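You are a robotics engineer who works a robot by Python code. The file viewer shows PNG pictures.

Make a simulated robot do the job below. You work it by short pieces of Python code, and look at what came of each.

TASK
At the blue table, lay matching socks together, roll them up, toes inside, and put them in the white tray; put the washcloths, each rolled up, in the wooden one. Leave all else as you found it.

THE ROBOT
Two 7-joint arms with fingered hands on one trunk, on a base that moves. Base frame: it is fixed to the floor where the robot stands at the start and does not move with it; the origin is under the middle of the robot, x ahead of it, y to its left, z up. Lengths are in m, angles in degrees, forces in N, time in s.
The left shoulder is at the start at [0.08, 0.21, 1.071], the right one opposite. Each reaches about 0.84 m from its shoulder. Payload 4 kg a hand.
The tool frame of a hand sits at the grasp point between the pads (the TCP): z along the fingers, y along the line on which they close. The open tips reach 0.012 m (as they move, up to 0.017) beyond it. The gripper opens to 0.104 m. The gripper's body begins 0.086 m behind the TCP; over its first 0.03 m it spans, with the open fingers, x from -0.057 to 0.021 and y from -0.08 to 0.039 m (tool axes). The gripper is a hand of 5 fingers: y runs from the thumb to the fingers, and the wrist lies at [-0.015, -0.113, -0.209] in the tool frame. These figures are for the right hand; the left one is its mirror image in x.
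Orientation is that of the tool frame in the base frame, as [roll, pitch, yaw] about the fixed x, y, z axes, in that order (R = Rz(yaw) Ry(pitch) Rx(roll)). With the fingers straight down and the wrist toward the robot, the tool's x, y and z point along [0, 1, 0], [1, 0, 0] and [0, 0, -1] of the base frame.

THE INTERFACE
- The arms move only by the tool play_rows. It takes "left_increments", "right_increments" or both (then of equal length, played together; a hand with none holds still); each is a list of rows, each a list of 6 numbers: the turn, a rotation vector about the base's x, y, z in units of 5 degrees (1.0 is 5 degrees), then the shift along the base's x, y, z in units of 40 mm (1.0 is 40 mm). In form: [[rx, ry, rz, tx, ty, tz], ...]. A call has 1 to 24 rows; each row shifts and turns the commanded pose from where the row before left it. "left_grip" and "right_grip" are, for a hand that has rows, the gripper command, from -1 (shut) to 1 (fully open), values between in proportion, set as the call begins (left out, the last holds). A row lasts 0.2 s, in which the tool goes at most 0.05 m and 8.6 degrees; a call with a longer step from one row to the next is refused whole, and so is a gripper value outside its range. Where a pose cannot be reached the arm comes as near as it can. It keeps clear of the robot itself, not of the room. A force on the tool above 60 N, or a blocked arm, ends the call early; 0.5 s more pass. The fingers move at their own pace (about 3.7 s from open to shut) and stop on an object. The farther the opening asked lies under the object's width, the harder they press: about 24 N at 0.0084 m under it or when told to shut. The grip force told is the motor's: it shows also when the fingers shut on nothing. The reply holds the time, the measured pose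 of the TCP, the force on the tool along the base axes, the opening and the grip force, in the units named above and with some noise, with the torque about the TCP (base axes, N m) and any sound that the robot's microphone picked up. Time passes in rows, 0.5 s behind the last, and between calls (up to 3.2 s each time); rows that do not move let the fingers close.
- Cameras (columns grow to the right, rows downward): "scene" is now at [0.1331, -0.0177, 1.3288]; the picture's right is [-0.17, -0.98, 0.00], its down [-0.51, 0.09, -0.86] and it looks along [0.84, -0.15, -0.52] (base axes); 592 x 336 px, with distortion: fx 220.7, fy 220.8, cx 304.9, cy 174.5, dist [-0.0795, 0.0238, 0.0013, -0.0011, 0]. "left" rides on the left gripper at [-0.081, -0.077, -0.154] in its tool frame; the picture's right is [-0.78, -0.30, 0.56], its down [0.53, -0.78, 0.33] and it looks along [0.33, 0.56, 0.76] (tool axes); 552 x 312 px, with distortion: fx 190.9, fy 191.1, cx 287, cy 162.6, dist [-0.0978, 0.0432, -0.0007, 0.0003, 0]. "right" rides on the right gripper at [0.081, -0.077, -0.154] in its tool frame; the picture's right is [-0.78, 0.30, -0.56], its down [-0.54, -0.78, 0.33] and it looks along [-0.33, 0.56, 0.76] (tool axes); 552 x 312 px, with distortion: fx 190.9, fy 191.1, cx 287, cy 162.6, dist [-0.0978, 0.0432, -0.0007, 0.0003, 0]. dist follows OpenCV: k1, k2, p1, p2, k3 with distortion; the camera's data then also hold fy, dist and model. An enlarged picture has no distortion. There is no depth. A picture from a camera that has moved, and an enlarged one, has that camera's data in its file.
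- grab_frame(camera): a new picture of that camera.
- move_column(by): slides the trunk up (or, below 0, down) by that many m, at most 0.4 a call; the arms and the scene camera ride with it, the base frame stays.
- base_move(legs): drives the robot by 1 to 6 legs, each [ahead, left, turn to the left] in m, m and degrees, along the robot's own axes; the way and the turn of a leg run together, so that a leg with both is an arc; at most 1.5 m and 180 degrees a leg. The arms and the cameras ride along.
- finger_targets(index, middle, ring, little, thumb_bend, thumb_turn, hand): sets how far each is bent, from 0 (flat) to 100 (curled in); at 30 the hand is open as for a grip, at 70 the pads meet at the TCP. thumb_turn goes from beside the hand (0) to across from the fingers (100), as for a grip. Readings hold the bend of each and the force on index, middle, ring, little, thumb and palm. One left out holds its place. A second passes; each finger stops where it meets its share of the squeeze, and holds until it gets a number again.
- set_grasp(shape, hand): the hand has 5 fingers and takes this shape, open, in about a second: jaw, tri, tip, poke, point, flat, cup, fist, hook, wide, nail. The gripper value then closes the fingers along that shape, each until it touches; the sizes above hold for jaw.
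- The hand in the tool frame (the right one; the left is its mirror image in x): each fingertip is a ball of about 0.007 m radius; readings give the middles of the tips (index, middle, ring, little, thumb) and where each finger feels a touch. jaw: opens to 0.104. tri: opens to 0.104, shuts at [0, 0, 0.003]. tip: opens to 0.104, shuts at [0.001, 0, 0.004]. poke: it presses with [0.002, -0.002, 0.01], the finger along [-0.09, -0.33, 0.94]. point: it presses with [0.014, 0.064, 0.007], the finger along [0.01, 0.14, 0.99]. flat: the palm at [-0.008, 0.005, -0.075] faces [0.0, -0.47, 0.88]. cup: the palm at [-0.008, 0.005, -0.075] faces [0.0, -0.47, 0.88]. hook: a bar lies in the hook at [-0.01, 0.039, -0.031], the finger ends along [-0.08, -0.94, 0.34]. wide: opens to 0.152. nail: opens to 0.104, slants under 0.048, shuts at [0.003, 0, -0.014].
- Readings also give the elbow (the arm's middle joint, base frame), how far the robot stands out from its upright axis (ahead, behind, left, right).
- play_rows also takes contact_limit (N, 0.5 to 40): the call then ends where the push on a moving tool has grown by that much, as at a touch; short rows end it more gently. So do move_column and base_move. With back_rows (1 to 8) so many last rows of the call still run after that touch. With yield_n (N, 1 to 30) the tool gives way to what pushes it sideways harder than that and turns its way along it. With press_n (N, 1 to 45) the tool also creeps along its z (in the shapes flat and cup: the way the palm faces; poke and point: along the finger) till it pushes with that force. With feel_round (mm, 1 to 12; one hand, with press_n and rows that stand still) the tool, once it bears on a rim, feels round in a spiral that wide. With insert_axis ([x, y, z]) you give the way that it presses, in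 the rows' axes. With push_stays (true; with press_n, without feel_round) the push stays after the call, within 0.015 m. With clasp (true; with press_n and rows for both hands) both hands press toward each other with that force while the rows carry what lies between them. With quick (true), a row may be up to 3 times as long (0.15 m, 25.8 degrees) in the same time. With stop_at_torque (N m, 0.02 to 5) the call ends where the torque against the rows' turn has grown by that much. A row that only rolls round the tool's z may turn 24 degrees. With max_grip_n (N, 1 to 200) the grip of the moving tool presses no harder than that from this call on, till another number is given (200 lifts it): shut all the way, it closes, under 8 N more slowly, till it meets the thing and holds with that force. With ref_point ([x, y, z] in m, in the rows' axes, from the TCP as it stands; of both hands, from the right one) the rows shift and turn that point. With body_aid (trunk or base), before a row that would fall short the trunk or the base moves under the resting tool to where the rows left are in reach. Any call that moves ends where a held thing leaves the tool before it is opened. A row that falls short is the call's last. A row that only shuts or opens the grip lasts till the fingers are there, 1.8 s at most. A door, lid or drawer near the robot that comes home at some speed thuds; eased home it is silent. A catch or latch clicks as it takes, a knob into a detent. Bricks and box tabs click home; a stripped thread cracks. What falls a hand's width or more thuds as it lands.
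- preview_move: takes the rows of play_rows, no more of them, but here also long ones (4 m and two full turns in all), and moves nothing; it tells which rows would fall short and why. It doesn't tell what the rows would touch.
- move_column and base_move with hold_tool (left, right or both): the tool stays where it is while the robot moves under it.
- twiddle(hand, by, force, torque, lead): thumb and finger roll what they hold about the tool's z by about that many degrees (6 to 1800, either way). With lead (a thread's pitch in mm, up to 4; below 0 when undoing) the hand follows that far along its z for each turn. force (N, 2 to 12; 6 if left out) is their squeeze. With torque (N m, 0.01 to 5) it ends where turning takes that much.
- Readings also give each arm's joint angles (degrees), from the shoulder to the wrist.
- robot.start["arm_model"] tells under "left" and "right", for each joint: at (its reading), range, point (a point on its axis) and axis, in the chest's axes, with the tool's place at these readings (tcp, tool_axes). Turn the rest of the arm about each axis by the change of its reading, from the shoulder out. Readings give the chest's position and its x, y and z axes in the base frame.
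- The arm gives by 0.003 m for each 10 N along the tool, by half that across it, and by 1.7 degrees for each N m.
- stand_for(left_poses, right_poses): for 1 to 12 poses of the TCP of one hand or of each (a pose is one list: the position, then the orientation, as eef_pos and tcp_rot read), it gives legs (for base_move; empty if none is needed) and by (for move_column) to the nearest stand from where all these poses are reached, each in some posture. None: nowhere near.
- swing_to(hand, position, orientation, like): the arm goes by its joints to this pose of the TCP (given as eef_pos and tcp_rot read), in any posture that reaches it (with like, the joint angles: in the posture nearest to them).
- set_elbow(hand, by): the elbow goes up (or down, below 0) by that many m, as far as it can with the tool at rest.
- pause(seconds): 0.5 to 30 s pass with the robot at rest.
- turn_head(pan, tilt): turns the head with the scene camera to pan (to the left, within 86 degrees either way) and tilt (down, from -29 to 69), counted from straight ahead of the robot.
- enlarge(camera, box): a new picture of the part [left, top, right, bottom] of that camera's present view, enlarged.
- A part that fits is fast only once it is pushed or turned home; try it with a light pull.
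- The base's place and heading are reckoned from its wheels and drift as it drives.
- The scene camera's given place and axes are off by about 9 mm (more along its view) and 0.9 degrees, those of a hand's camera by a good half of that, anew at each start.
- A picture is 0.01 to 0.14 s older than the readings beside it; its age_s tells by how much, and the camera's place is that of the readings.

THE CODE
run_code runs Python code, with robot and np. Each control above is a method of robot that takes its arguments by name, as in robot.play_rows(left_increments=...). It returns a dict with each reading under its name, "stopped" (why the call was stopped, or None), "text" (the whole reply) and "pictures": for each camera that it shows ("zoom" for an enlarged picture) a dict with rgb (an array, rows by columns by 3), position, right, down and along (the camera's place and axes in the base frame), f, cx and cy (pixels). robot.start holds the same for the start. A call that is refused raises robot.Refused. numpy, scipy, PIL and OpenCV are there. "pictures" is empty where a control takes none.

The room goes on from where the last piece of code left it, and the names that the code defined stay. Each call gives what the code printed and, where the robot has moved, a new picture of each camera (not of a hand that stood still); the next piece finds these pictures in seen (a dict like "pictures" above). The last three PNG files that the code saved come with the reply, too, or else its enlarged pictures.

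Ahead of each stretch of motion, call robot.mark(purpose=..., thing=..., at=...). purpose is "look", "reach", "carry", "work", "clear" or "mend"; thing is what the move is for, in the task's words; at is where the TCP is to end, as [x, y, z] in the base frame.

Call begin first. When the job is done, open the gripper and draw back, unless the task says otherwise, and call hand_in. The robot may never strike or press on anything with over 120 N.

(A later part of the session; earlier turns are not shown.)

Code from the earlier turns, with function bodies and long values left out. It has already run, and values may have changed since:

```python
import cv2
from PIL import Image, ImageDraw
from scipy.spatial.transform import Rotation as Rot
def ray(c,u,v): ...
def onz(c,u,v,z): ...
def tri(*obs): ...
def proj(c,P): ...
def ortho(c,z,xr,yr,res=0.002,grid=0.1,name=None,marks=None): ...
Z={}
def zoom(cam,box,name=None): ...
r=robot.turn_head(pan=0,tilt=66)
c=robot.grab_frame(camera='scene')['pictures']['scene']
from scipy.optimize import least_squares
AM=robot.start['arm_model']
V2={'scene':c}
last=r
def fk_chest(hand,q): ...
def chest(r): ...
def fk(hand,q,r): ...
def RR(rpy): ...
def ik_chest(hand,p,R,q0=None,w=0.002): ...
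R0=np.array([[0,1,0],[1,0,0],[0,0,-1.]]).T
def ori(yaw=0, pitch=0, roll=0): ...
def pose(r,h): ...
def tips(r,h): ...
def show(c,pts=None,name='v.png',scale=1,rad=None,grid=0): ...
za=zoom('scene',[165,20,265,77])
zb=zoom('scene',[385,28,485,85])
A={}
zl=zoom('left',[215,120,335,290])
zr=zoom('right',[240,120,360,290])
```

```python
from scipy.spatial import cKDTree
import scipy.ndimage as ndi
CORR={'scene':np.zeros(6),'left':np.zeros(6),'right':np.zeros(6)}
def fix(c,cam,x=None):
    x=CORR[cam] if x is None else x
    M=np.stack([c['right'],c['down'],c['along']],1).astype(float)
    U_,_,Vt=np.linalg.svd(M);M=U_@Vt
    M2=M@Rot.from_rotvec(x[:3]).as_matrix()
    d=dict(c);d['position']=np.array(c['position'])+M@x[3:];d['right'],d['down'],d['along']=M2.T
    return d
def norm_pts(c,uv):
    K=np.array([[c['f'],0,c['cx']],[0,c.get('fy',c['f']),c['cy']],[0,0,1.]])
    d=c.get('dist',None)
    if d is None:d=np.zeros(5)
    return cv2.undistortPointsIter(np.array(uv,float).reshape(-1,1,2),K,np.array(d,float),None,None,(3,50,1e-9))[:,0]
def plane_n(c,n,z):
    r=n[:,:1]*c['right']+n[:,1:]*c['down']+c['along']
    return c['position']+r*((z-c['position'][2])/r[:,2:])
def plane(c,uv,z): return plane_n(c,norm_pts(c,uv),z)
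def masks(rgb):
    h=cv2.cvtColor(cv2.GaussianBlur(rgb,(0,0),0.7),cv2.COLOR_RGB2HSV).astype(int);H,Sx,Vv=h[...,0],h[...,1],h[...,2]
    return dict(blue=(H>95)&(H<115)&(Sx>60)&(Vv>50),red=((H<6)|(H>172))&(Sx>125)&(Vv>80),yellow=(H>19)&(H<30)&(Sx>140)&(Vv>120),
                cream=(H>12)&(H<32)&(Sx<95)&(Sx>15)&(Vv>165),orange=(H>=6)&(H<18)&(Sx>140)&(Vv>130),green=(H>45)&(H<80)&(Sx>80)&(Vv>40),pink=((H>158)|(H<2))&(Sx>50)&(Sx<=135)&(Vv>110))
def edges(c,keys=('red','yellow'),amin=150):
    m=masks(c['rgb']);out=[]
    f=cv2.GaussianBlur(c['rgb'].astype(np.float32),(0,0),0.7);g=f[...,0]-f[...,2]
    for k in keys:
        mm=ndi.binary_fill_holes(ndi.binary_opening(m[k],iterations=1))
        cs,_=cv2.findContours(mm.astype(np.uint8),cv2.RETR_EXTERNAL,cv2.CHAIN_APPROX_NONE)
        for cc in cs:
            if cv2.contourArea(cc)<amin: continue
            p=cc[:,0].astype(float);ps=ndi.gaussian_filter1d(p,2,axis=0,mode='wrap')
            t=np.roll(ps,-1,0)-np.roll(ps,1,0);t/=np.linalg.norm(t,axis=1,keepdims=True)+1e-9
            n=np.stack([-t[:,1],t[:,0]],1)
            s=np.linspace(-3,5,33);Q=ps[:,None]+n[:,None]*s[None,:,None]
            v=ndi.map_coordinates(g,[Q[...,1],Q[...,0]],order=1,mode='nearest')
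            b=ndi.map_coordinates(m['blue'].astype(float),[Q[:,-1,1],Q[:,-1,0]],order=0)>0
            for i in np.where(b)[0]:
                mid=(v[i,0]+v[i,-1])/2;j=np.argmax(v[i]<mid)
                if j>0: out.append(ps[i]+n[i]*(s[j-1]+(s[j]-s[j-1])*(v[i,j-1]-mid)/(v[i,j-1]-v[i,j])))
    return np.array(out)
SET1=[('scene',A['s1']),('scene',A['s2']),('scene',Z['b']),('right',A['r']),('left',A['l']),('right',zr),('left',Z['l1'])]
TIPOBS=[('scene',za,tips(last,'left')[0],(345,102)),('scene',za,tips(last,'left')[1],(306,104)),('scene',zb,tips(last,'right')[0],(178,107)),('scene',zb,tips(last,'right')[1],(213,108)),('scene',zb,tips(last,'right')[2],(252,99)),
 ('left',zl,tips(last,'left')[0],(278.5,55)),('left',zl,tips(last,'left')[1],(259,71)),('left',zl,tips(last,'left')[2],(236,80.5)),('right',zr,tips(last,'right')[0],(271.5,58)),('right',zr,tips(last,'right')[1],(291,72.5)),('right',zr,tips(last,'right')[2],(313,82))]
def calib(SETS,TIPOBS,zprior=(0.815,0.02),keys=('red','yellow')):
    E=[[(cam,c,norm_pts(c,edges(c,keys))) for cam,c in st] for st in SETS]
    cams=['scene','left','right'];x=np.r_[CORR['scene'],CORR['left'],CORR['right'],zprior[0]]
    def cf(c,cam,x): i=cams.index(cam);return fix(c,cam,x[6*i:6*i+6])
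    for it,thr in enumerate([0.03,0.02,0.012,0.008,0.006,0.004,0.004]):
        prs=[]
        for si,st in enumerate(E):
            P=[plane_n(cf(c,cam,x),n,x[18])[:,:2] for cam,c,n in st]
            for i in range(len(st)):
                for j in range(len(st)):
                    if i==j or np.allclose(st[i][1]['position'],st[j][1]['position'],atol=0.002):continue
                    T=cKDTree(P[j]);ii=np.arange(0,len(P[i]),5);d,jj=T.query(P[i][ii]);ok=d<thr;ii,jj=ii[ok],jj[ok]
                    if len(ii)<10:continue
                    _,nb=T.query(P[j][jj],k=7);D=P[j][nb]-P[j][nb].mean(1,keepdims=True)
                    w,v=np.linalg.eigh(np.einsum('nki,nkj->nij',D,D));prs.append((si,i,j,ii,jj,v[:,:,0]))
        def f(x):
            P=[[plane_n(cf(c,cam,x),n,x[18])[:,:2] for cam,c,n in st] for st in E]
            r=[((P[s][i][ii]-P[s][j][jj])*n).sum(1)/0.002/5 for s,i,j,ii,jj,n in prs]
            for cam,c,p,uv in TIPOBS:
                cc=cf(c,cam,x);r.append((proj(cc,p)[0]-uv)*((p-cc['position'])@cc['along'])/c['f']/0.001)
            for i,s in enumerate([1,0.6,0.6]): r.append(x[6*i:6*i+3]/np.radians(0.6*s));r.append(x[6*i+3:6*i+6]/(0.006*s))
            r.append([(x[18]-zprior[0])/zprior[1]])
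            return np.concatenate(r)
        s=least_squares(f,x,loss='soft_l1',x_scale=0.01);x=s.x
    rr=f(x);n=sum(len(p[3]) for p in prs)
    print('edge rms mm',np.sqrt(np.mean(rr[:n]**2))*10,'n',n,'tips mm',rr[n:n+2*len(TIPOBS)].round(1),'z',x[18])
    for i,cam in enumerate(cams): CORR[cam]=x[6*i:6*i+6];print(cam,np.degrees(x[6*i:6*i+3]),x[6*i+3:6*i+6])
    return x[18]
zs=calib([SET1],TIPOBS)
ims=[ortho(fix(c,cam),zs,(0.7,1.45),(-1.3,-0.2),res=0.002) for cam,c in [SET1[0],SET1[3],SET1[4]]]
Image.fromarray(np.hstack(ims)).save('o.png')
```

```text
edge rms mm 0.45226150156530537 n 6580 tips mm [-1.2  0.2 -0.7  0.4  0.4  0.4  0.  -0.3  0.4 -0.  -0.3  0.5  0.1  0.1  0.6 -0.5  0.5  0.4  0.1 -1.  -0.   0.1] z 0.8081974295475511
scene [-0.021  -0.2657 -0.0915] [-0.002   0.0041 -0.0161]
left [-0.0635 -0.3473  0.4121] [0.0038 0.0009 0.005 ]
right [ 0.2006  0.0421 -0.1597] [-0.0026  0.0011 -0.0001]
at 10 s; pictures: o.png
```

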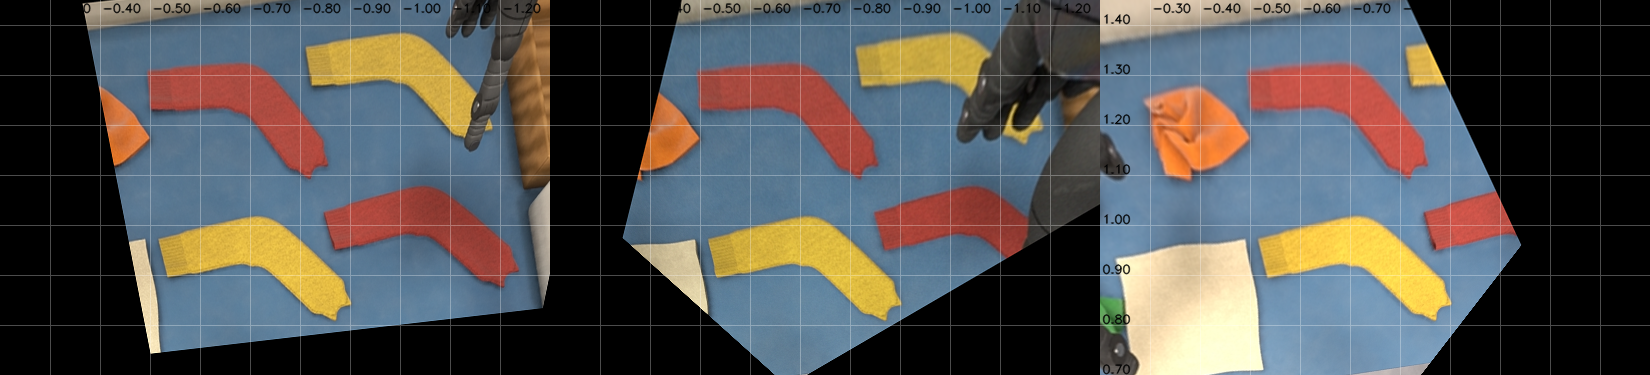

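```python
print(CORR, zs)
ZT=0.805
c=fix(V2['scene'],'scene')
m=masks(c['rgb'])['blue']
zf=fix(zoom('scene',[125,100,330,215]),'scene');zf2=fix(zoom('scene',[330,100,535,215]),'scene')
def front_edge(cs):
    P=[]
    for c in cs:
        f=cv2.GaussianBlur(c['rgb'].astype(np.float32),(0,0),1);m=masks(c['rgb'])['blue']
        for u in range(5,m.shape[1]-5,6):
            col=np.where(m[:,u])[0]
            if len(col)>30 and col.max()<m.shape[0]-3: P.append(plane(c,[[u,col.max()]],ZT-0.028)[0])
    return np.array(P)
P=front_edge([zf,zf2]);print(P[::12])
Image.fromarray(np.hstack([zf['rgb'],zf2['rgb']])).save('v.png')
ortho(c,ZT,(0.55,1.55),(-1.7,0.1),res=0.0015,name='o.png');
```

```text
{'scene': array([-0.0004, -0.0046, -0.0016, -0.002 ,  0.0041, -0.0161]), 'left': array([-0.0011, -0.0061,  0.0072,  0.0038,  0.0009,  0.005 ]), 'right': array([ 0.0035,  0.0007, -0.0028, -0.0026,  0.0011, -0.0001])} 0.8081974295475511
[[ 0.6073 -0.0504  0.777 ]
 [ 0.6181 -0.1434  0.777 ]
 [ 0.6331 -0.2348  0.777 ]
 [ 0.6468 -0.327   0.777 ]
 [ 0.6604 -0.4193  0.777 ]
 [ 0.6741 -0.5119  0.777 ]
 [ 0.6893 -0.6044  0.777 ]
 [ 0.7031 -0.6974  0.777 ]
 [ 0.7194 -0.8046  0.777 ]
 [ 0.7337 -0.9013  0.777 ]
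 [ 0.7481 -0.9981  0.777 ]
 [ 0.764  -1.0954  0.777 ]
 [ 0.7784 -1.1927  0.777 ]
 [ 0.7945 -1.2905  0.777 ]]
at 10 s; pictures: v.png, o.png
```

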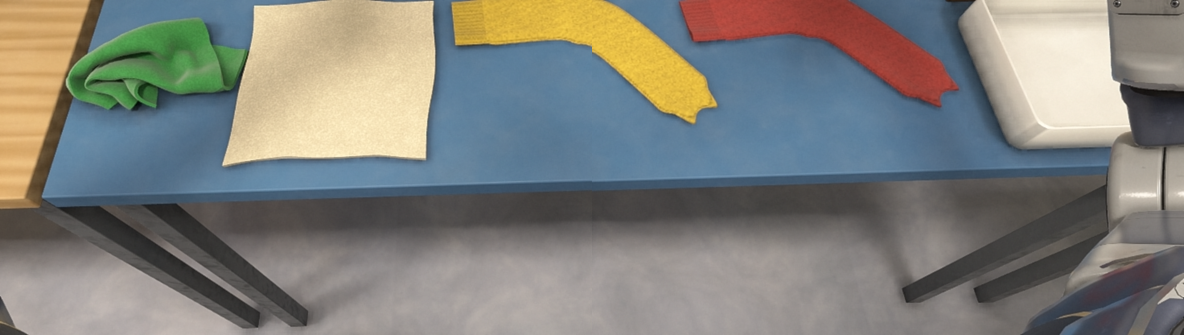

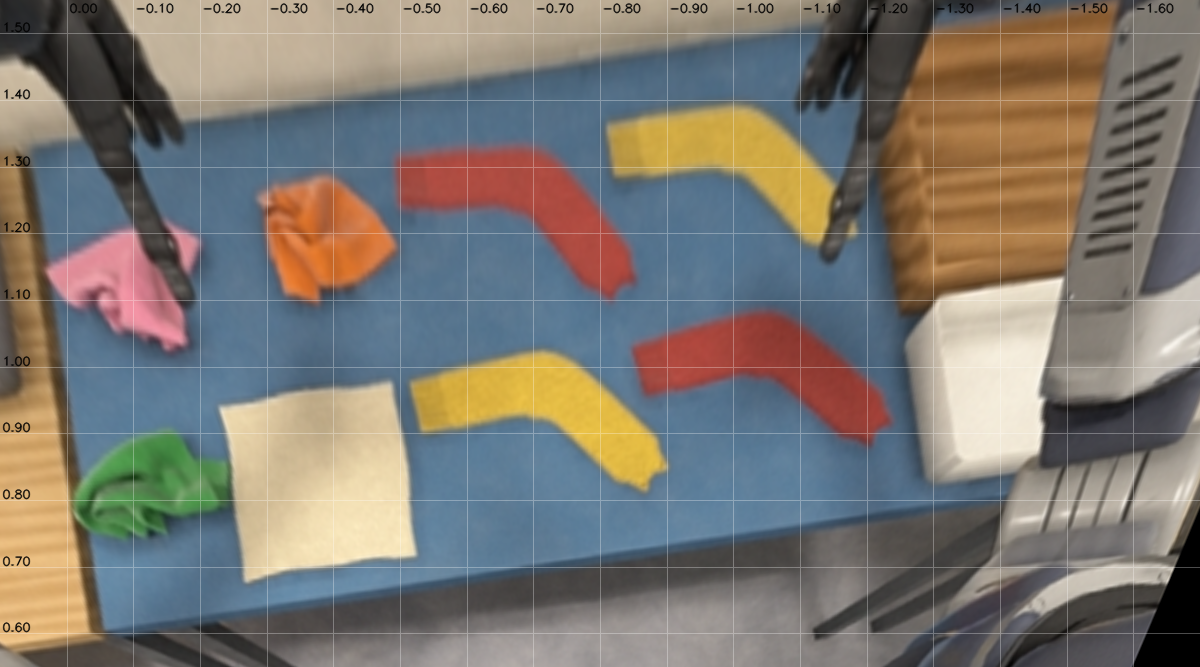

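```python
TF={'O':np.array([0.605,-0.055,0.]),'a':8.6}
def RT(): return Rot.from_euler('z',TF['a'],degrees=True).as_matrix()
def W(p): return np.array(p,float)@RT().T+TF['O']
def Tb(p): return (np.array(p,float)-TF['O'])@RT()
def TC(c,cam):
    d=fix(c,cam);d['position']=Tb(d['position'])
    for k in ('right','down','along'): d[k]=d[k]@RT()
    return d
def tpose(h,r=None):
    p,R=pose(last if r is None else r,h);return Tb(p),RT().T@R
def ttips(h,r=None): return Tb(tips(last if r is None else r,h))
def ypr(R): return Rot.from_matrix(R@R0.T).as_euler('ZYX',degrees=True)
def robT(r=None):
    x,y,a=(last if r is None else r)['robot x, y, heading'];p=Tb([x,y,0]);return np.array([p[0],p[1],a-TF['a']])
LOG=[];CMD={}
def upd(r):
    global last
    last=r;LOG.append({k:v for k,v in r.items() if k!='pictures'})
    if r.get('stopped'): print('STOPPED:',r['stopped'])
    return r
def st(*hs):
    for h in (hs or ('left','right')):
        p,R=tpose(h);print(h,'p',p.round(4),'ypr',ypr(R).round(1),'w',last[h+'_gripper_width'],'gf',last[h+'_grip_force'],'F',last[h+'_wrist_force'],'ff',last[h+'_finger forces'],'elb',Tb(last[h+'_elbow']).round(2),'q',np.round(last[h+'_joint angles']).astype(int).tolist(),'tipz',(ttips(h)[:,2]-ZT).round(4))
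def sync(*hs):
    for h in (hs or ('left','right')): CMD[h]=tpose(h)
def drive(u,v,a=0,**kw):
    x,y,h=robT();dth=np.radians(a-h);d=Rot.from_euler('z',-h,degrees=True).apply([u-x,v-y,0])[:2]
    if abs(dth)>1e-4:
        M=np.array([[np.sin(dth),np.cos(dth)-1],[1-np.cos(dth),np.sin(dth)]])/dth;d=np.linalg.solve(M,d)
    t0=last['clock'];upd(robot.base_move(legs=[[float(d[0]),float(d[1]),float(a-h)]],**kw));sync();print('robot in T',robT(),'took',round(last['clock']-t0,1))
def mark(purpose,thing,at): robot.mark(purpose=purpose,thing=thing,at=[round(float(x),3) for x in W(at)])
def zT(cam,P,half=None,w=0.3):
    # enlarged picture round table-frame point P, about w metres wide
    c0=TC(robot.grab_frame(camera=cam)['pictures'][cam],cam);u,v=proj(c0,P)[0];H_,W_=c0['rgb'].shape[:2]
    if half is None: half=max(W_/12,w/2/np.linalg.norm(np.array(P)-c0['position'])*c0['f'])
    half=min(half,W_/2-1);hh=half*H_/W_
    u=np.clip(u,half,W_-half);v=np.clip(v,hh,H_-hh)
    return TC(zoom(cam,[int(u-half),int(v-hh),int(u+half),int(v+hh)]),cam)
mark('reach','far red sock',[0.585,-0.56,1.0])
upd(robot.move_column(by=-0.13))
drive(-0.185,-0.76,0)
st()
```

```text
robot in T [-0.1822 -0.7611  0.7   ] took 2.6
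left p [ 0.3535 -0.5487  1.0329] ypr [0.7 0.3 0. ] w 0.1037 gf 0.1 F [-0.7, -1.6, 0.3] ff [0.1, 0.0, 0.0, 0.0, 0.0, 0.1] elb [ 0.09 -0.33  1.08] q [44, 80, -58, 99, 56, -96, 41] tipz [0.2246 0.2234 0.2273 0.2472 0.2258]
right p [ 0.3616 -1.0303  1.0104] ypr [0.5 0.2 0.1] w 0.1037 gf 0.0 F [-1.0, -0.4, 1.8] ff [0.0, 0.0, 0.0, 0.0, 0.0, 0.0] elb [ 0.07 -1.19  1.02] q [49, 69, -50, 98, 50, -97, 25] tipz [0.2028 0.2017 0.2055 0.2244 0.2036]
at 15 s; pictures: scene, right, left
```

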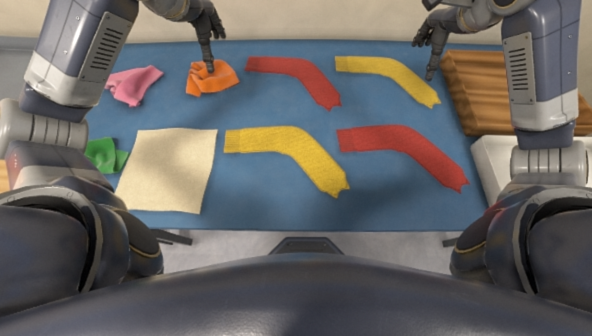

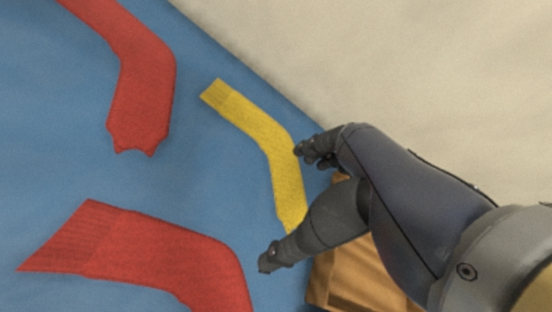

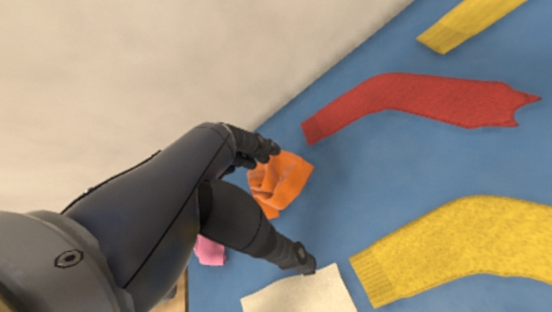

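```python
B={'s1':zoom('scene',[215,45,365,130]),'s2':zoom('scene',[325,45,475,130]),'s3':zoom('scene',[215,115,365,205]),'s4':zoom('scene',[325,112,485,203]),
   'r1':zoom('right',[20,0,330,175]),'r2':zoom('right',[0,140,300,312]),'l1':zoom('left',[285,0,552,150]),'l2':zoom('left',[290,162,552,312])}
SET2=[({'s':'scene','r':'right','l':'left'}[k[0]],v) for k,v in B.items()]
zs=calib([SET1,SET2],TIPOBS)
def mosaic(cs,z,xr,yr,res=0.001,name='o.png',grid=0.05,marks=None):
    out=None
    for c in cs:
        im=ortho(c,z,xr,yr,res,grid=0);ok=ortho(dict(c,rgb=np.full_like(c['rgb'],255)),z,xr,yr,res,grid=0)[...,0]>=255
        if out is None: out=np.zeros_like(im)
        out[ok]=im[ok]
    ov=out.copy()
    if grid:
        for x in np.arange(np.ceil(xr[0]/grid)*grid,xr[1],grid): i=int(round((xr[1]-x)/res));cv2.line(ov,(0,i),(out.shape[1],i),(255,255,255),1)
        for y in np.arange(np.ceil(yr[0]/grid)*grid,yr[1],grid): j=int(round((yr[1]-y)/res));cv2.line(ov,(j,0),(j,out.shape[0]),(255,255,255),1)
        out=cv2.addWeighted(ov,0.25,out,0.75,0)
        for x in np.arange(np.ceil(xr[0]/grid)*grid,xr[1],grid): i=int(round((xr[1]-x)/res));cv2.putText(out,f'{x:.2f}',(2,i-2),0,0.4,(255,255,255),1,cv2.LINE_AA)
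        for y in np.arange(np.ceil(yr[0]/grid)*grid,yr[1],grid): j=int(round((yr[1]-y)/res));cv2.putText(out,f'{y:.2f}',(j+2,12),0,0.4,(255,255,255),1,cv2.LINE_AA)
    if marks is not None:
        for m in marks: cv2.circle(out,(int(round((yr[1]-m[1])/res)),int(round((xr[1]-m[0])/res))),3,(255,0,255),-1)
    if name: Image.fromarray(out).save(name)
    return out
mosaic([TC(seen['scene'],'scene')]+[TC(B[k],'scene') for k in ('s1','s2','s3','s4')],zs,(-0.05,0.78),(-1.4,-0.4));
```

```text
edge rms mm 0.4721839296743205 n 9581 tips mm [-1.1  0.1 -0.6  0.3  0.4  0.4  0.  -0.3  0.4  0.  -0.2  0.8  0.2  0.4  0.8 -0.3  0.6  0.2  0.3 -1.2  0.2 -0. ] z 0.8071087293003477
scene [ 0.0076 -0.2786 -0.1134] [-0.0017  0.0044 -0.016 ]
left [-0.1011 -0.4318  0.3875] [0.0041 0.0004 0.0047]
right [ 0.3016  0.0804 -0.1694] [-0.0028  0.0016  0.0007]
at 15 s; pictures: o.png
```

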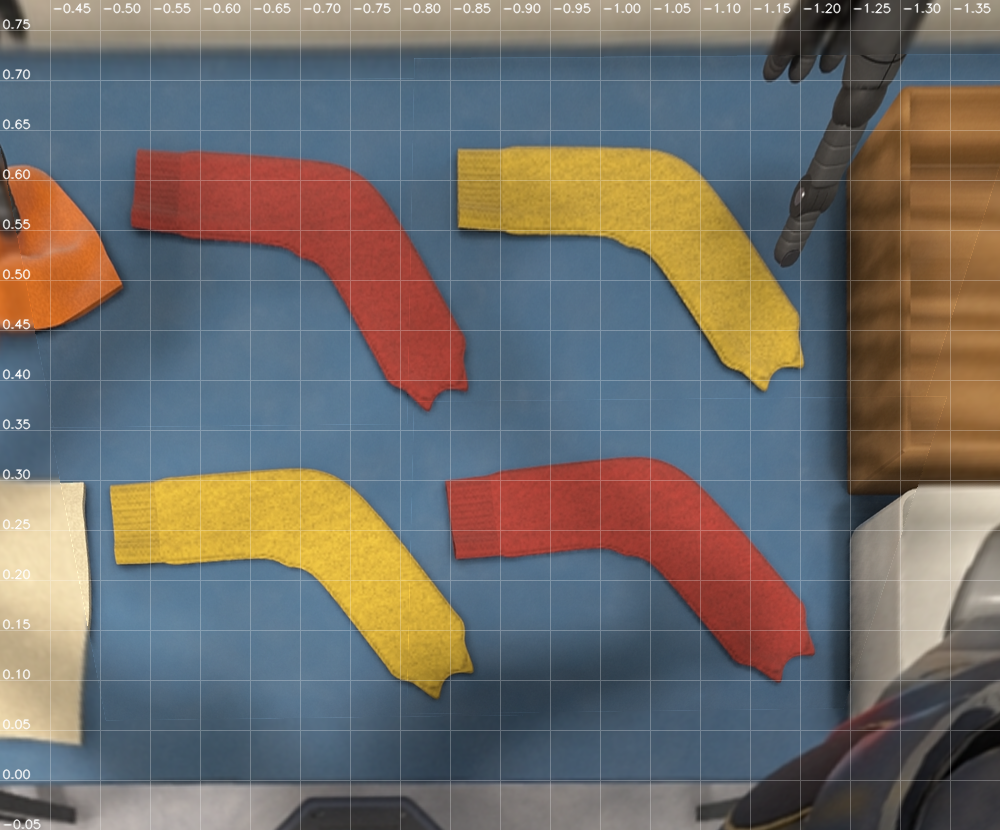

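```python
from scipy.spatial.transform import Slerp
from scipy.interpolate import PchipInterpolator
ZT=0.804
def G(w): return float(np.clip(2*w/0.104-1,-1,1))
def curve(start,wps,n=None,v=0.035,wmax=6.5,ease=True):
    # smooth way through waypoints [(pos,R)], n poses
    P=np.array([start[0]]+[w[0] for w in wps],float);Rs=Rot.from_matrix(np.array([start[1]]+[w[1] for w in wps]))
    d=np.maximum(np.linalg.norm(np.diff(P,axis=0),axis=1)/v,np.degrees((Rs[1:]*Rs[:-1].inv()).magnitude())/wmax)+1e-6
    s=np.r_[0,np.cumsum(d)]
    if n is None: n=max(1,int(np.ceil(s[-1]*(1.25 if ease else 1))))
    t=np.linspace(0,1,n+1)[1:]
    if ease and n>2:
        tt=np.linspace(0,1,201);vv=np.clip(np.minimum(tt,1-tt)/0.2,0.15,1);cc=np.r_[0,np.cumsum((vv[1:]+vv[:-1])/2)];t=np.interp(t,tt,cc/cc[-1])
    t=np.clip(t*s[-1],0,s[-1])
    return list(zip(PchipInterpolator(s,P)(t),Slerp(s,Rs)(t).as_matrix()))
def torows(start,poses):
    rows=[];p,R=start;Q=RT()
    for p2,R2 in poses:
        rows.append([float(x) for x in np.r_[np.degrees(Q@Rot.from_matrix(R2@R.T).as_rotvec())/5,Q@(np.array(p2)-p)/0.04]]);p,R=np.array(p2),R2
    return rows
def play(L=None,R=None,lg=None,rg=None,preview=False,**kw):
    seq={h:s for h,s in (('left',L),('right',R)) if s is not None};n=max(len(s) for s in seq.values())
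    for h in seq: seq[h]=list(seq[h])+[seq[h][-1] if len(seq[h]) else CMD[h]]*(n-len(seq[h]))
    if preview:
        k=max(1,int(np.ceil(n/24)));idx=list(range(k-1,n,k));idx+= [n-1] if idx[-1]!=n-1 else []
        r=robot.preview_move(**{h+'_increments':torows(CMD[h],[s[i] for i in idx]) for h,s in seq.items()});print(r['text']);return r
    nch=int(np.ceil(n/24));b=np.linspace(0,n,nch+1).round().astype(int)
    for i in range(nch):
        a={h+'_increments':torows(CMD[h],s[b[i]:b[i+1]]) for h,s in seq.items()}
        if i==0:
            if lg is not None:a['left_grip']=lg
            if rg is not None:a['right_grip']=rg
        r=upd(robot.play_rows(**a,**kw))
        if r['stopped'] or 'press_n' in kw or 'yield_n' in kw:
            sync(*seq)
            if r['stopped']:return r
        else:
            for h,s in seq.items():
                CMD[h]=(np.array(s[b[i+1]-1][0]),s[b[i+1]-1][1]);e=np.linalg.norm(tpose(h)[0]-CMD[h][0]);ea=np.degrees(Rot.from_matrix(tpose(h)[1]@CMD[h][1].T).magnitude())
                if e>0.005 or ea>3: print('off',h,round(e,4),round(ea,1))
    return r
def go(L=None,R=None,lg=None,rg=None,n=None,v=0.035,wmax=6.5,hold=0,ease=True,**kw):
    w={h:s for h,s in (('left',L),('right',R)) if s is not None}
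    if n is None: n=max(len(curve(CMD[h],s,None,v,wmax,ease)) for h,s in w.items())
    cs={h:curve(CMD[h],s,n,v,wmax,ease) for h,s in w.items()}
    for h in cs: cs[h]+= [cs[h][-1]]*hold
    return play(cs.get('left'),cs.get('right'),lg,rg,**kw)
def P(u,v,h,yaw=0,pitch=0,roll=0): return (np.array([u,v,ZT+h]),ori(yaw,pitch,roll))
def dirv(a): return np.array([np.cos(np.radians(a)),np.sin(np.radians(a)),0])
sync()
gl=np.array([0.580,-0.565]);gr=np.array([0.390,-0.845])+0.018*dirv(29)[:2]
go(L=[P(*gl,0.05,-4),P(*gl,0.01,-4)],R=[P(*gr,0.05,29),P(*gr,0.01,29)],preview=True)
```

```text
every row is in reach
left fingertips at the last pose, as now bent (base frame): [[1.319, -0.528, 0.812], [1.319, -0.511, 0.811], [1.319, -0.494, 0.815], [1.314, -0.479, 0.834], [1.202, -0.532, 0.813]]
right fingertips at the last pose, as now bent (base frame): [[1.172, -0.781, 0.812], [1.183, -0.794, 0.811], [1.193, -0.807, 0.815], [1.201, -0.82, 0.834], [1.083, -0.857, 0.813]]
at 15 s; pictures: scene
```

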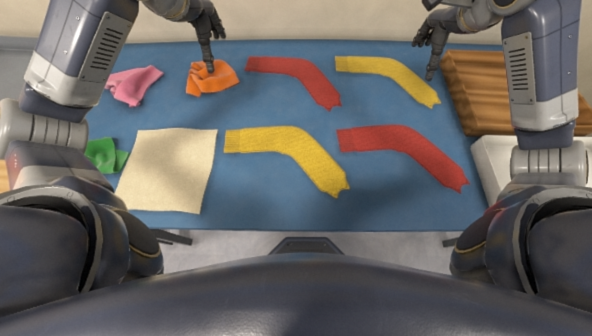

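```python
mark('reach','far red sock',P(*gl,0.028)[0])
go(L=[P(gl[0]-0.04,gl[1],0.10,-4),P(*gl,0.028,-4)],R=[P(gr[0],gr[1]-0.03,0.10,24),P(*gr,0.028,29)],lg=G(0.036),rg=G(0.04))
st();print(last['left_fingertips'],last['right_fingertips'],last['right_bend'])
def views(h,w=0.22,P0=None,name='v.png',rad=None,cams=None):
    P0=tpose(h)[0] if P0 is None else np.array(P0)
    out=[zT(c,P0,w=w) for c in (cams or ('scene',h))]
    ims=[show(c,ttips(h) if rad else None,None,rad=rad) for c in out]
    Image.fromarray(np.hstack([cv2.copyMakeBorder(i,0,336-i.shape[0],0,0,cv2.BORDER_CONSTANT) for i in ims])).save(name);return out
vl=views('left',name='v1.png',rad=0.007);vr=views('right',name='v2.png',rad=0.007)
```

```text
left p [ 0.5784 -0.5646  0.8329] ypr [-3.7  0.   0.2] w 0.037 gf 0.1 F [0.3, 0.1, 0.2] ff [0.0, 0.0, 0.1, 0.0, 0.1, 0.1] elb [ 0.17 -0.47  1.05] q [11, 74, -61, 25, 52, -50, 8] tipz [0.0248 0.0249 0.0287 0.0405 0.026 ]
right p [ 0.4052 -0.8358  0.8325] ypr [29.2  0.1 -0. ] w 0.0403 gf 0.1 F [1.2, -1.1, 2.2] ff [0.1, 0.1, 0.1, 0.1, 0.0, 0.0] elb [ 0.1  -1.1   0.96] q [29, 54, -66, 82, 43, -67, 11] tipz [0.0248 0.0253 0.0292 0.0403 0.0253]
[[-0.0057, 0.0258, 0.0041], [0.0105, 0.0253, 0.004], [0.0277, 0.0254, 0.0003], [0.0432, 0.0261, -0.0114], [-0.0001, -0.0258, 0.0029]] [[0.0058, 0.0272, 0.0037], [-0.0107, 0.0267, 0.0032], [-0.0273, 0.0278, -0.0007], [-0.043, 0.0295, -0.0119], [0.0004, -0.0276, 0.0032]] [55.0, 55.0, 54.0, 55.0, 54.0, 100.0]
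at 18 s; pictures: scene, right, left, v1.png, v2.png
```

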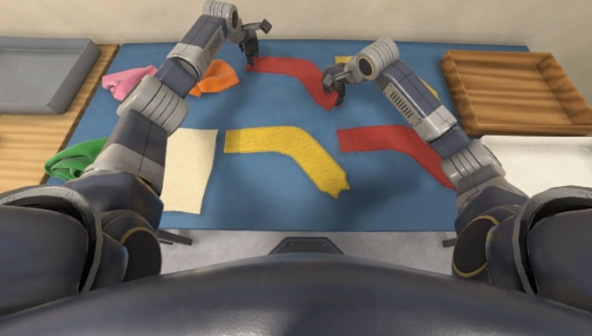

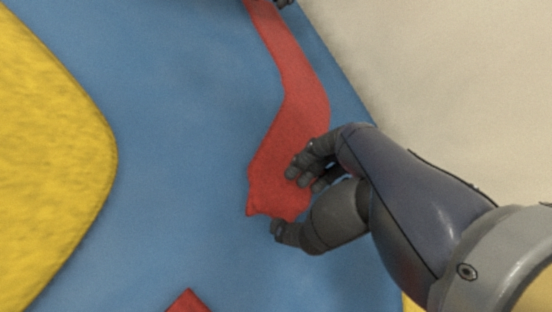

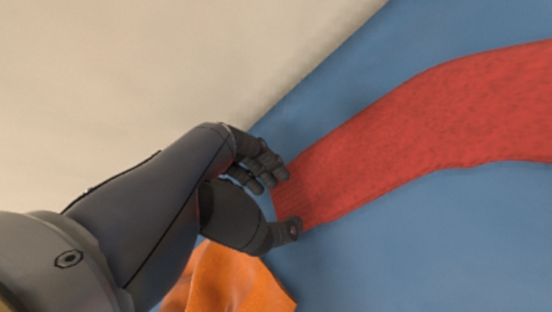

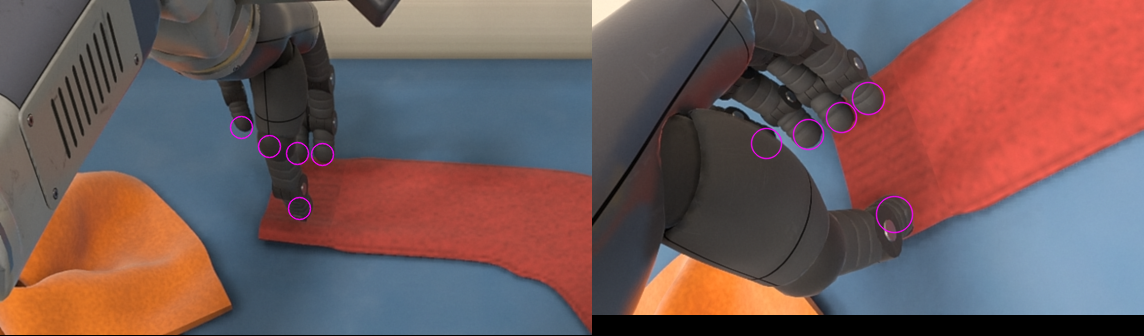

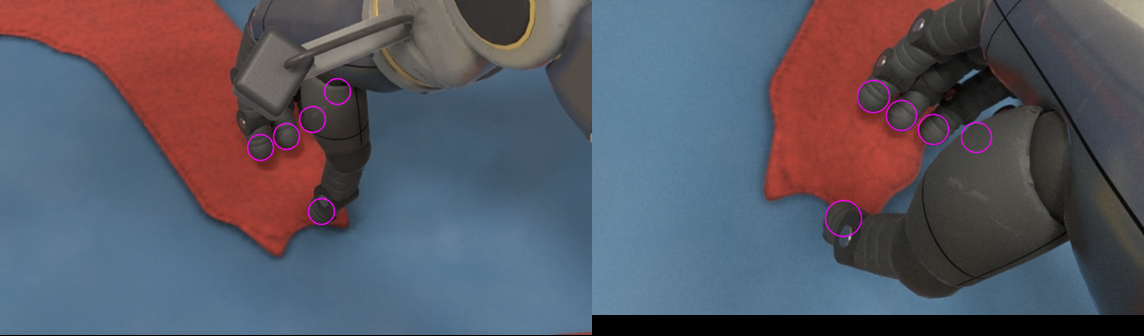

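```python
mark('reach','far red sock',P(*gl,0.012)[0])
go(L=[P(*gl,0.017,-4)],R=[P(*gr,0.017,29)],n=2,ease=False);st()
r=play(L=[CMD['left']]*5,R=[CMD['right']]*5,press_n=3);st();print(r['text'])
vl=views('left',name='v1.png',w=0.15);vr=views('right',name='v2.png',w=0.15)
```

```text
left p [ 0.5776 -0.5643  0.8216] ypr [-3.7 -0.1  0.2] w 0.037 gf 0.0 F [0.9, -0.7, 1.8] ff [0.0, 0.0, 0.0, 0.0, 0.0, 0.1] elb [ 0.17 -0.48  1.04] q [11, 73, -61, 24, 52, -49, 8] tipz [0.0135 0.0137 0.0174 0.0292 0.0147]
right p [ 0.4042 -0.8356  0.8224] ypr [29.2  0.1 -0. ] w 0.0403 gf 0.1 F [1.1, -0.2, 2.0] ff [0.0, 0.0, 0.0, 0.1, 0.0, 0.0] elb [ 0.09 -1.1   0.95] q [30, 53, -67, 81, 42, -66, 11] tipz [0.0147 0.0152 0.0191 0.0302 0.0152]
left p [ 0.5784 -0.5642  0.8197] ypr [-3.7 -0.1  0.2] w 0.037 gf 0.1 F [0.8, -0.2, 1.4] ff [0.0, 0.0, 0.1, 0.0, 0.0, 0.0] elb [ 0.17 -0.48  1.04] q [11, 73, -61, 24, 52, -48, 8] tipz [0.0116 0.0118 0.0155 0.0273 0.0128]
right p [ 0.4044 -0.8358  0.8209] ypr [29.2  0.1 -0. ] w 0.0403 gf 0.1 F [0.6, -0.2, 2.0] ff [0.0, 0.0, 0.2, 0.0, 0.0, 0.1] elb [ 0.09 -1.1   0.95] q [30, 53, -67, 81, 42, -66, 11] tipz [0.0132 0.0137 0.0176 0.0287 0.0137]
clock: 20.9
left_eef_pos: [1.2613, -0.5264, 0.8197]
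left_tcp_rot: [179.9, -0.2, 94.9]
left_wrist_force: [0.8, -0.2, 1.4]
left_mean force: [0.66, -0.51, 1.35]
left_moment: [-0.23, 0.27, -0.13]
left_gripper_width: 0.037
left_grip_force: 0.1
left_shape: jaw
left_bend: [56.0, 56.0, 56.0, 56.0, 55.0, 100.0]
left_finger forces: [0.0, 0.0, 0.1, 0.0, 0.0, 0.0]
left_fingertips: [[-0.0057, 0.0258, 0.0041], [0.0105, 0.0253, 0.004], [0.0277, 0.0254, 0.0003], [0.0432, 0.0261, -0.0114], [-0.0001, -0.0258, 0.0029]]
left_joint angles: [10.7, 73.0, -60.7, 23.7, 52.0, -48.4, 7.6]
left_elbow: [0.843, -0.501, 1.044]
right_eef_pos: [1.1298, -0.8209, 0.8209]
right_tcp_rot: [-179.9, 0.0, 127.8]
right_wrist_force: [0.6, -0.2, 2.0]
right_mean force: [0.96, -0.08, 2.03]
right_moment: [-0.17, 0.24, 0.03]
right_gripper_width: 0.0403
right_grip_force: 0.1
right_shape: jaw
right_bend: [55.0, 55.0, 54.0, 55.0, 54.0, 100.0]
right_finger forces: [0.0, 0.0, 0.2, 0.0, 0.0, 0.1]
right_fingertips: [[0.0058, 0.0272, 0.0037], [-0.0107, 0.0267, 0.0032], [-0.0273, 0.0278, -0.0007], [-0.043, 0.0295, -0.0119], [0.0004, -0.0276, 0.0032]]
right_joint angles: [29.5, 52.9, -66.6, 80.9, 41.9, -66.0, 10.7]
right_elbow: [0.862, -1.128, 0.954]
left joints allow a turn about the tool's z of: [20.0, -40.0]
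right joints allow a turn about the tool's z of: [140.0, -100.0]
trunk travel left (down, up): [-0.516, 0.324]
robot x, y, heading: [0.5388, -0.8348, 9.3]
stands out: [0.83, 0.27, 0.35, 0.42]
chest position: [0.5407, -0.8336, 1.1412]
chest axes: [[0.9872, 0.1592, -0.0036], [-0.1592, 0.9872, 0.0], [0.0035, 0.0006, 1.0]]
head pan, tilt: [0.0, 65.9]
at 21 s; pictures: scene, right, left, v1.png, v2.png
```

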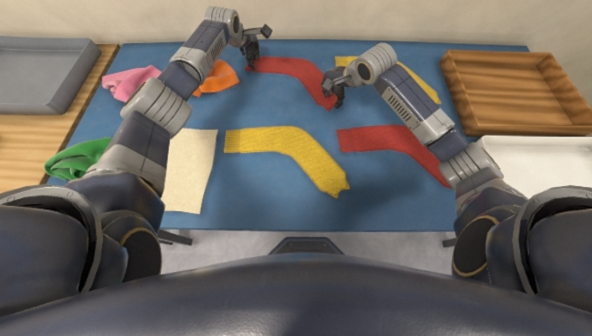

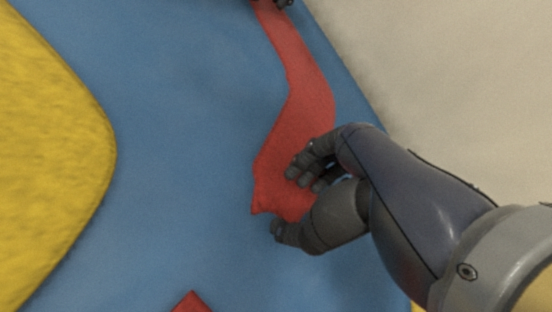

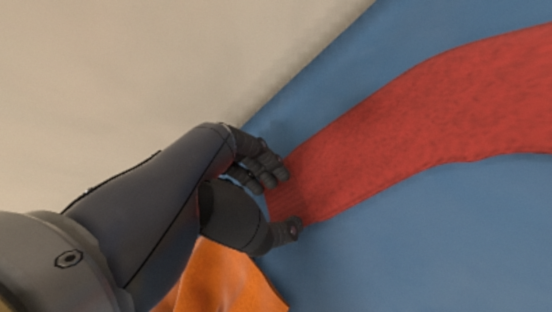

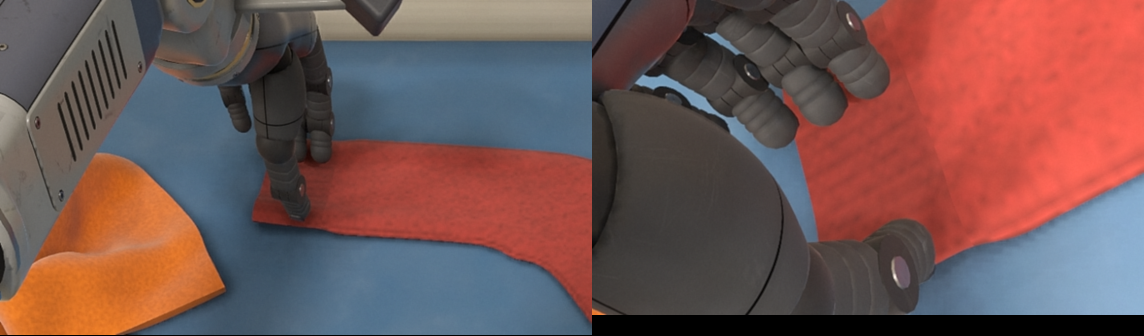

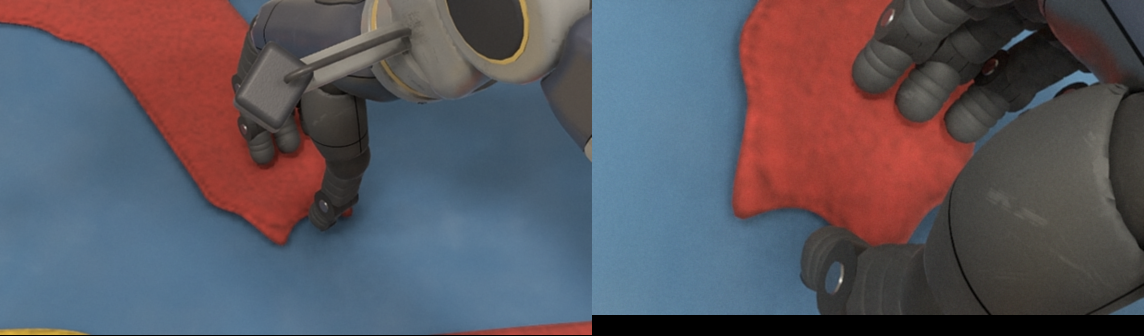

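```python
r=play(L=[CMD['left']]*7,R=[CMD['right']]*7,press_n=6);st()
print([ (k,v) for k,v in r.items() if 'touch' in k or 'mean' in k])
vl=views('left',name='v1.png',w=0.15);vr=views('right',name='v2.png',w=0.15)
```

```text
left p [ 0.5781 -0.5645  0.8124] ypr [-3.7 -0.2  0.2] w 0.037 gf 0.1 F [0.4, 0.0, 4.2] ff [0.0, 0.0, 0.1, 0.0, 0.0, 0.0] elb [ 0.17 -0.48  1.04] q [10, 72, -60, 23, 52, -47, 7] tipz [0.0044 0.0045 0.0083 0.02   0.0054]
right p [ 0.4045 -0.8359  0.8143] ypr [29.2  0.   0. ] w 0.0403 gf 0.0 F [0.5, 1.0, 1.7] ff [0.1, 0.0, 0.0, 0.0, 0.1, 0.1] elb [ 0.09 -1.1   0.95] q [30, 52, -67, 80, 42, -65, 10] tipz [0.0066 0.0071 0.011  0.0222 0.0071]
[('left_mean force', [0.42, -0.19, 2.06]), ('right_mean force', [0.87, 0.54, 1.68])]
at 23 s; pictures: scene, right, left, v1.png, v2.png
```

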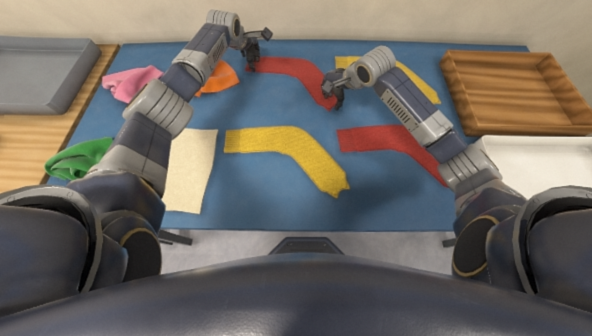

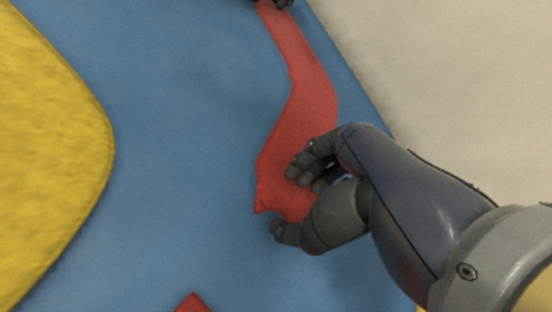

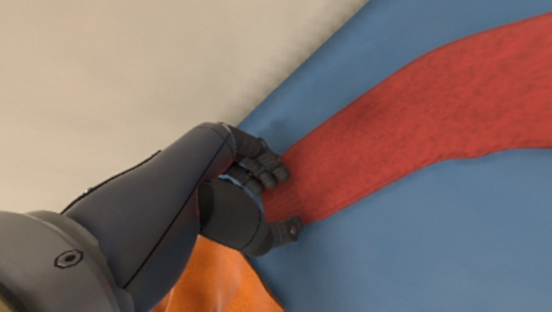

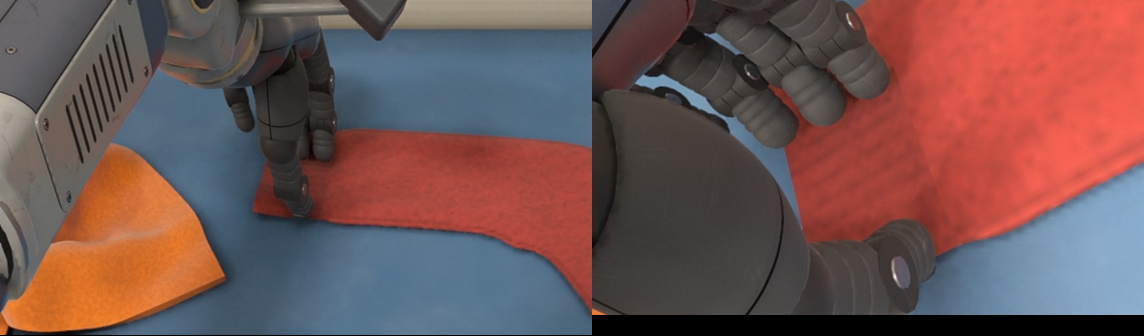

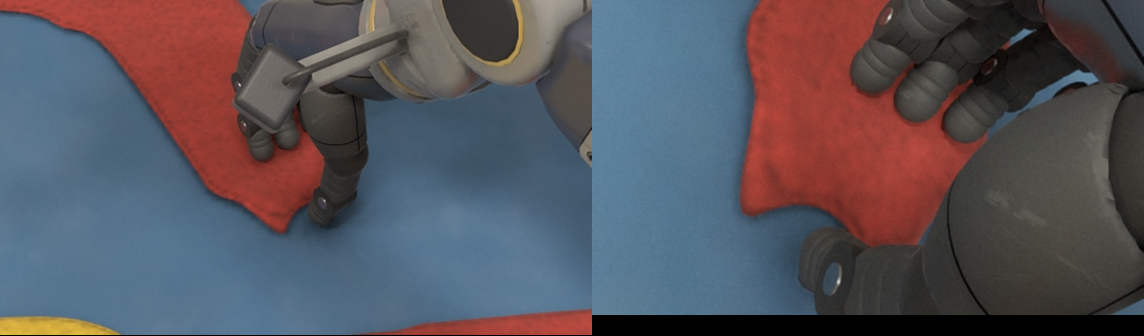

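```python
r=play(L=[CMD['left']]*6,R=[CMD['right']]*6,press_n=6);st()
print([ (k,v) for k,v in r.items() if 'touch' in k or 'mean' in k])
vl=views('left',name='v1.png',w=0.15);vr=views('right',name='v2.png',w=0.15)
```

```text
left p [ 0.5779 -0.5649  0.8124] ypr [-3.8 -0.4  0.2] w 0.0365 gf 0.0 F [0.5, 0.2, 4.6] ff [0.1, 0.0, 0.0, 0.0, 0.0, 0.0] elb [ 0.17 -0.48  1.04] q [10, 72, -60, 23, 52, -47, 7] tipz [0.0045 0.0046 0.0084 0.0201 0.0053]
right p [ 0.4045 -0.8357  0.8131] ypr [29.2 -0.4  0. ] w 0.0407 gf 0.1 F [0.2, -0.1, 5.8] ff [0.0, 0.0, 0.1, 0.1, 0.0, 0.0] elb [ 0.09 -1.1   0.95] q [30, 52, -67, 80, 41, -64, 10] tipz [0.0056 0.0061 0.01   0.0212 0.0057]
[('left_mean force', [0.49, 0.36, 5.97]), ('right_mean force', [0.59, 0.18, 4.75])]
at 25 s; pictures: scene, v1.png, v2.png
```

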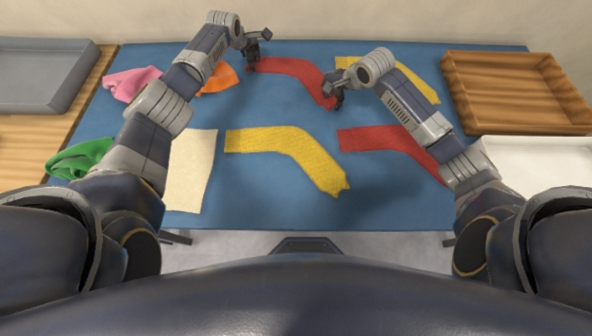

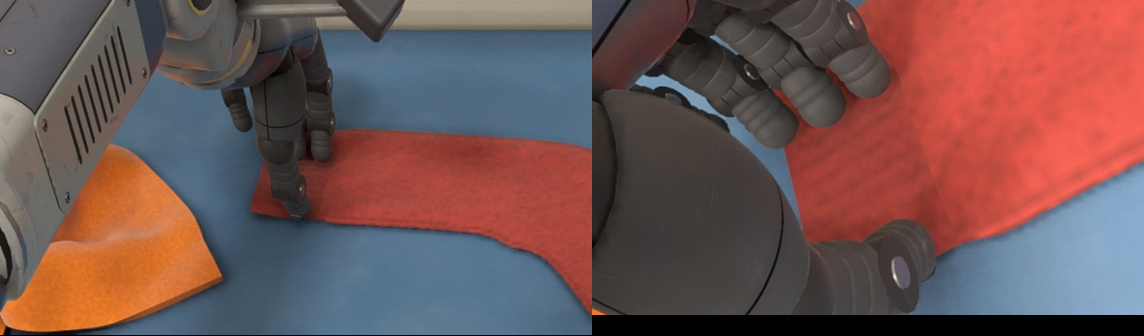

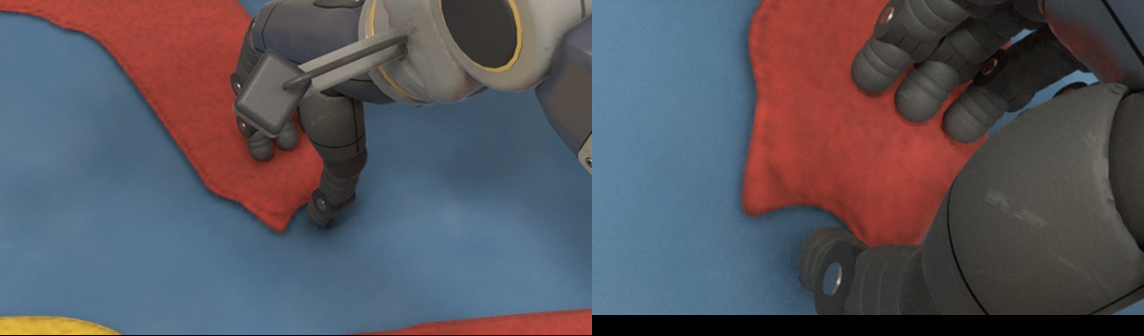

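```python
ZT=0.802
mark('work','far red sock',tpose('left')[0])
r=play(L=[CMD['left']]*6,R=[CMD['right']]*6,lg=-1,rg=-1,press_n=5);st()
print([ (k,v) for k,v in r.items() if 'touch' in k or 'mean' in k])
vl=views('left',name='v1.png',w=0.18);vr=views('right',name='v2.png',w=0.18)
```

```text
left p [ 0.578  -0.5647  0.8127] ypr [-3.7 -0.1  0.2] w 0.0 gf 23.8 F [-0.5, -0.2, 4.8] ff [0.0, 0.0, 0.0, 0.0, 0.1, 0.0] elb [ 0.17 -0.48  1.04] q [10, 73, -60, 22, 52, -47, 7] tipz [0.006  0.0061 0.0101 0.0229 0.0073]
right p [ 0.4037 -0.8356  0.8136] ypr [29.3 -0.1  0.1] w 0.0 gf 23.9 F [-0.3, 0.1, 4.8] ff [0.0, 0.0, 0.1, 0.1, 0.0, 0.0] elb [ 0.09 -1.1   0.95] q [30, 52, -67, 80, 41, -65, 10] tipz [0.0057 0.0068 0.0116 0.0228 0.0087]
[('left_mean force', [-0.55, -0.02, 4.74]), ('right_mean force', [0.0, 0.35, 4.65])]
at 28 s; pictures: scene, right, left, v1.png, v2.png
```

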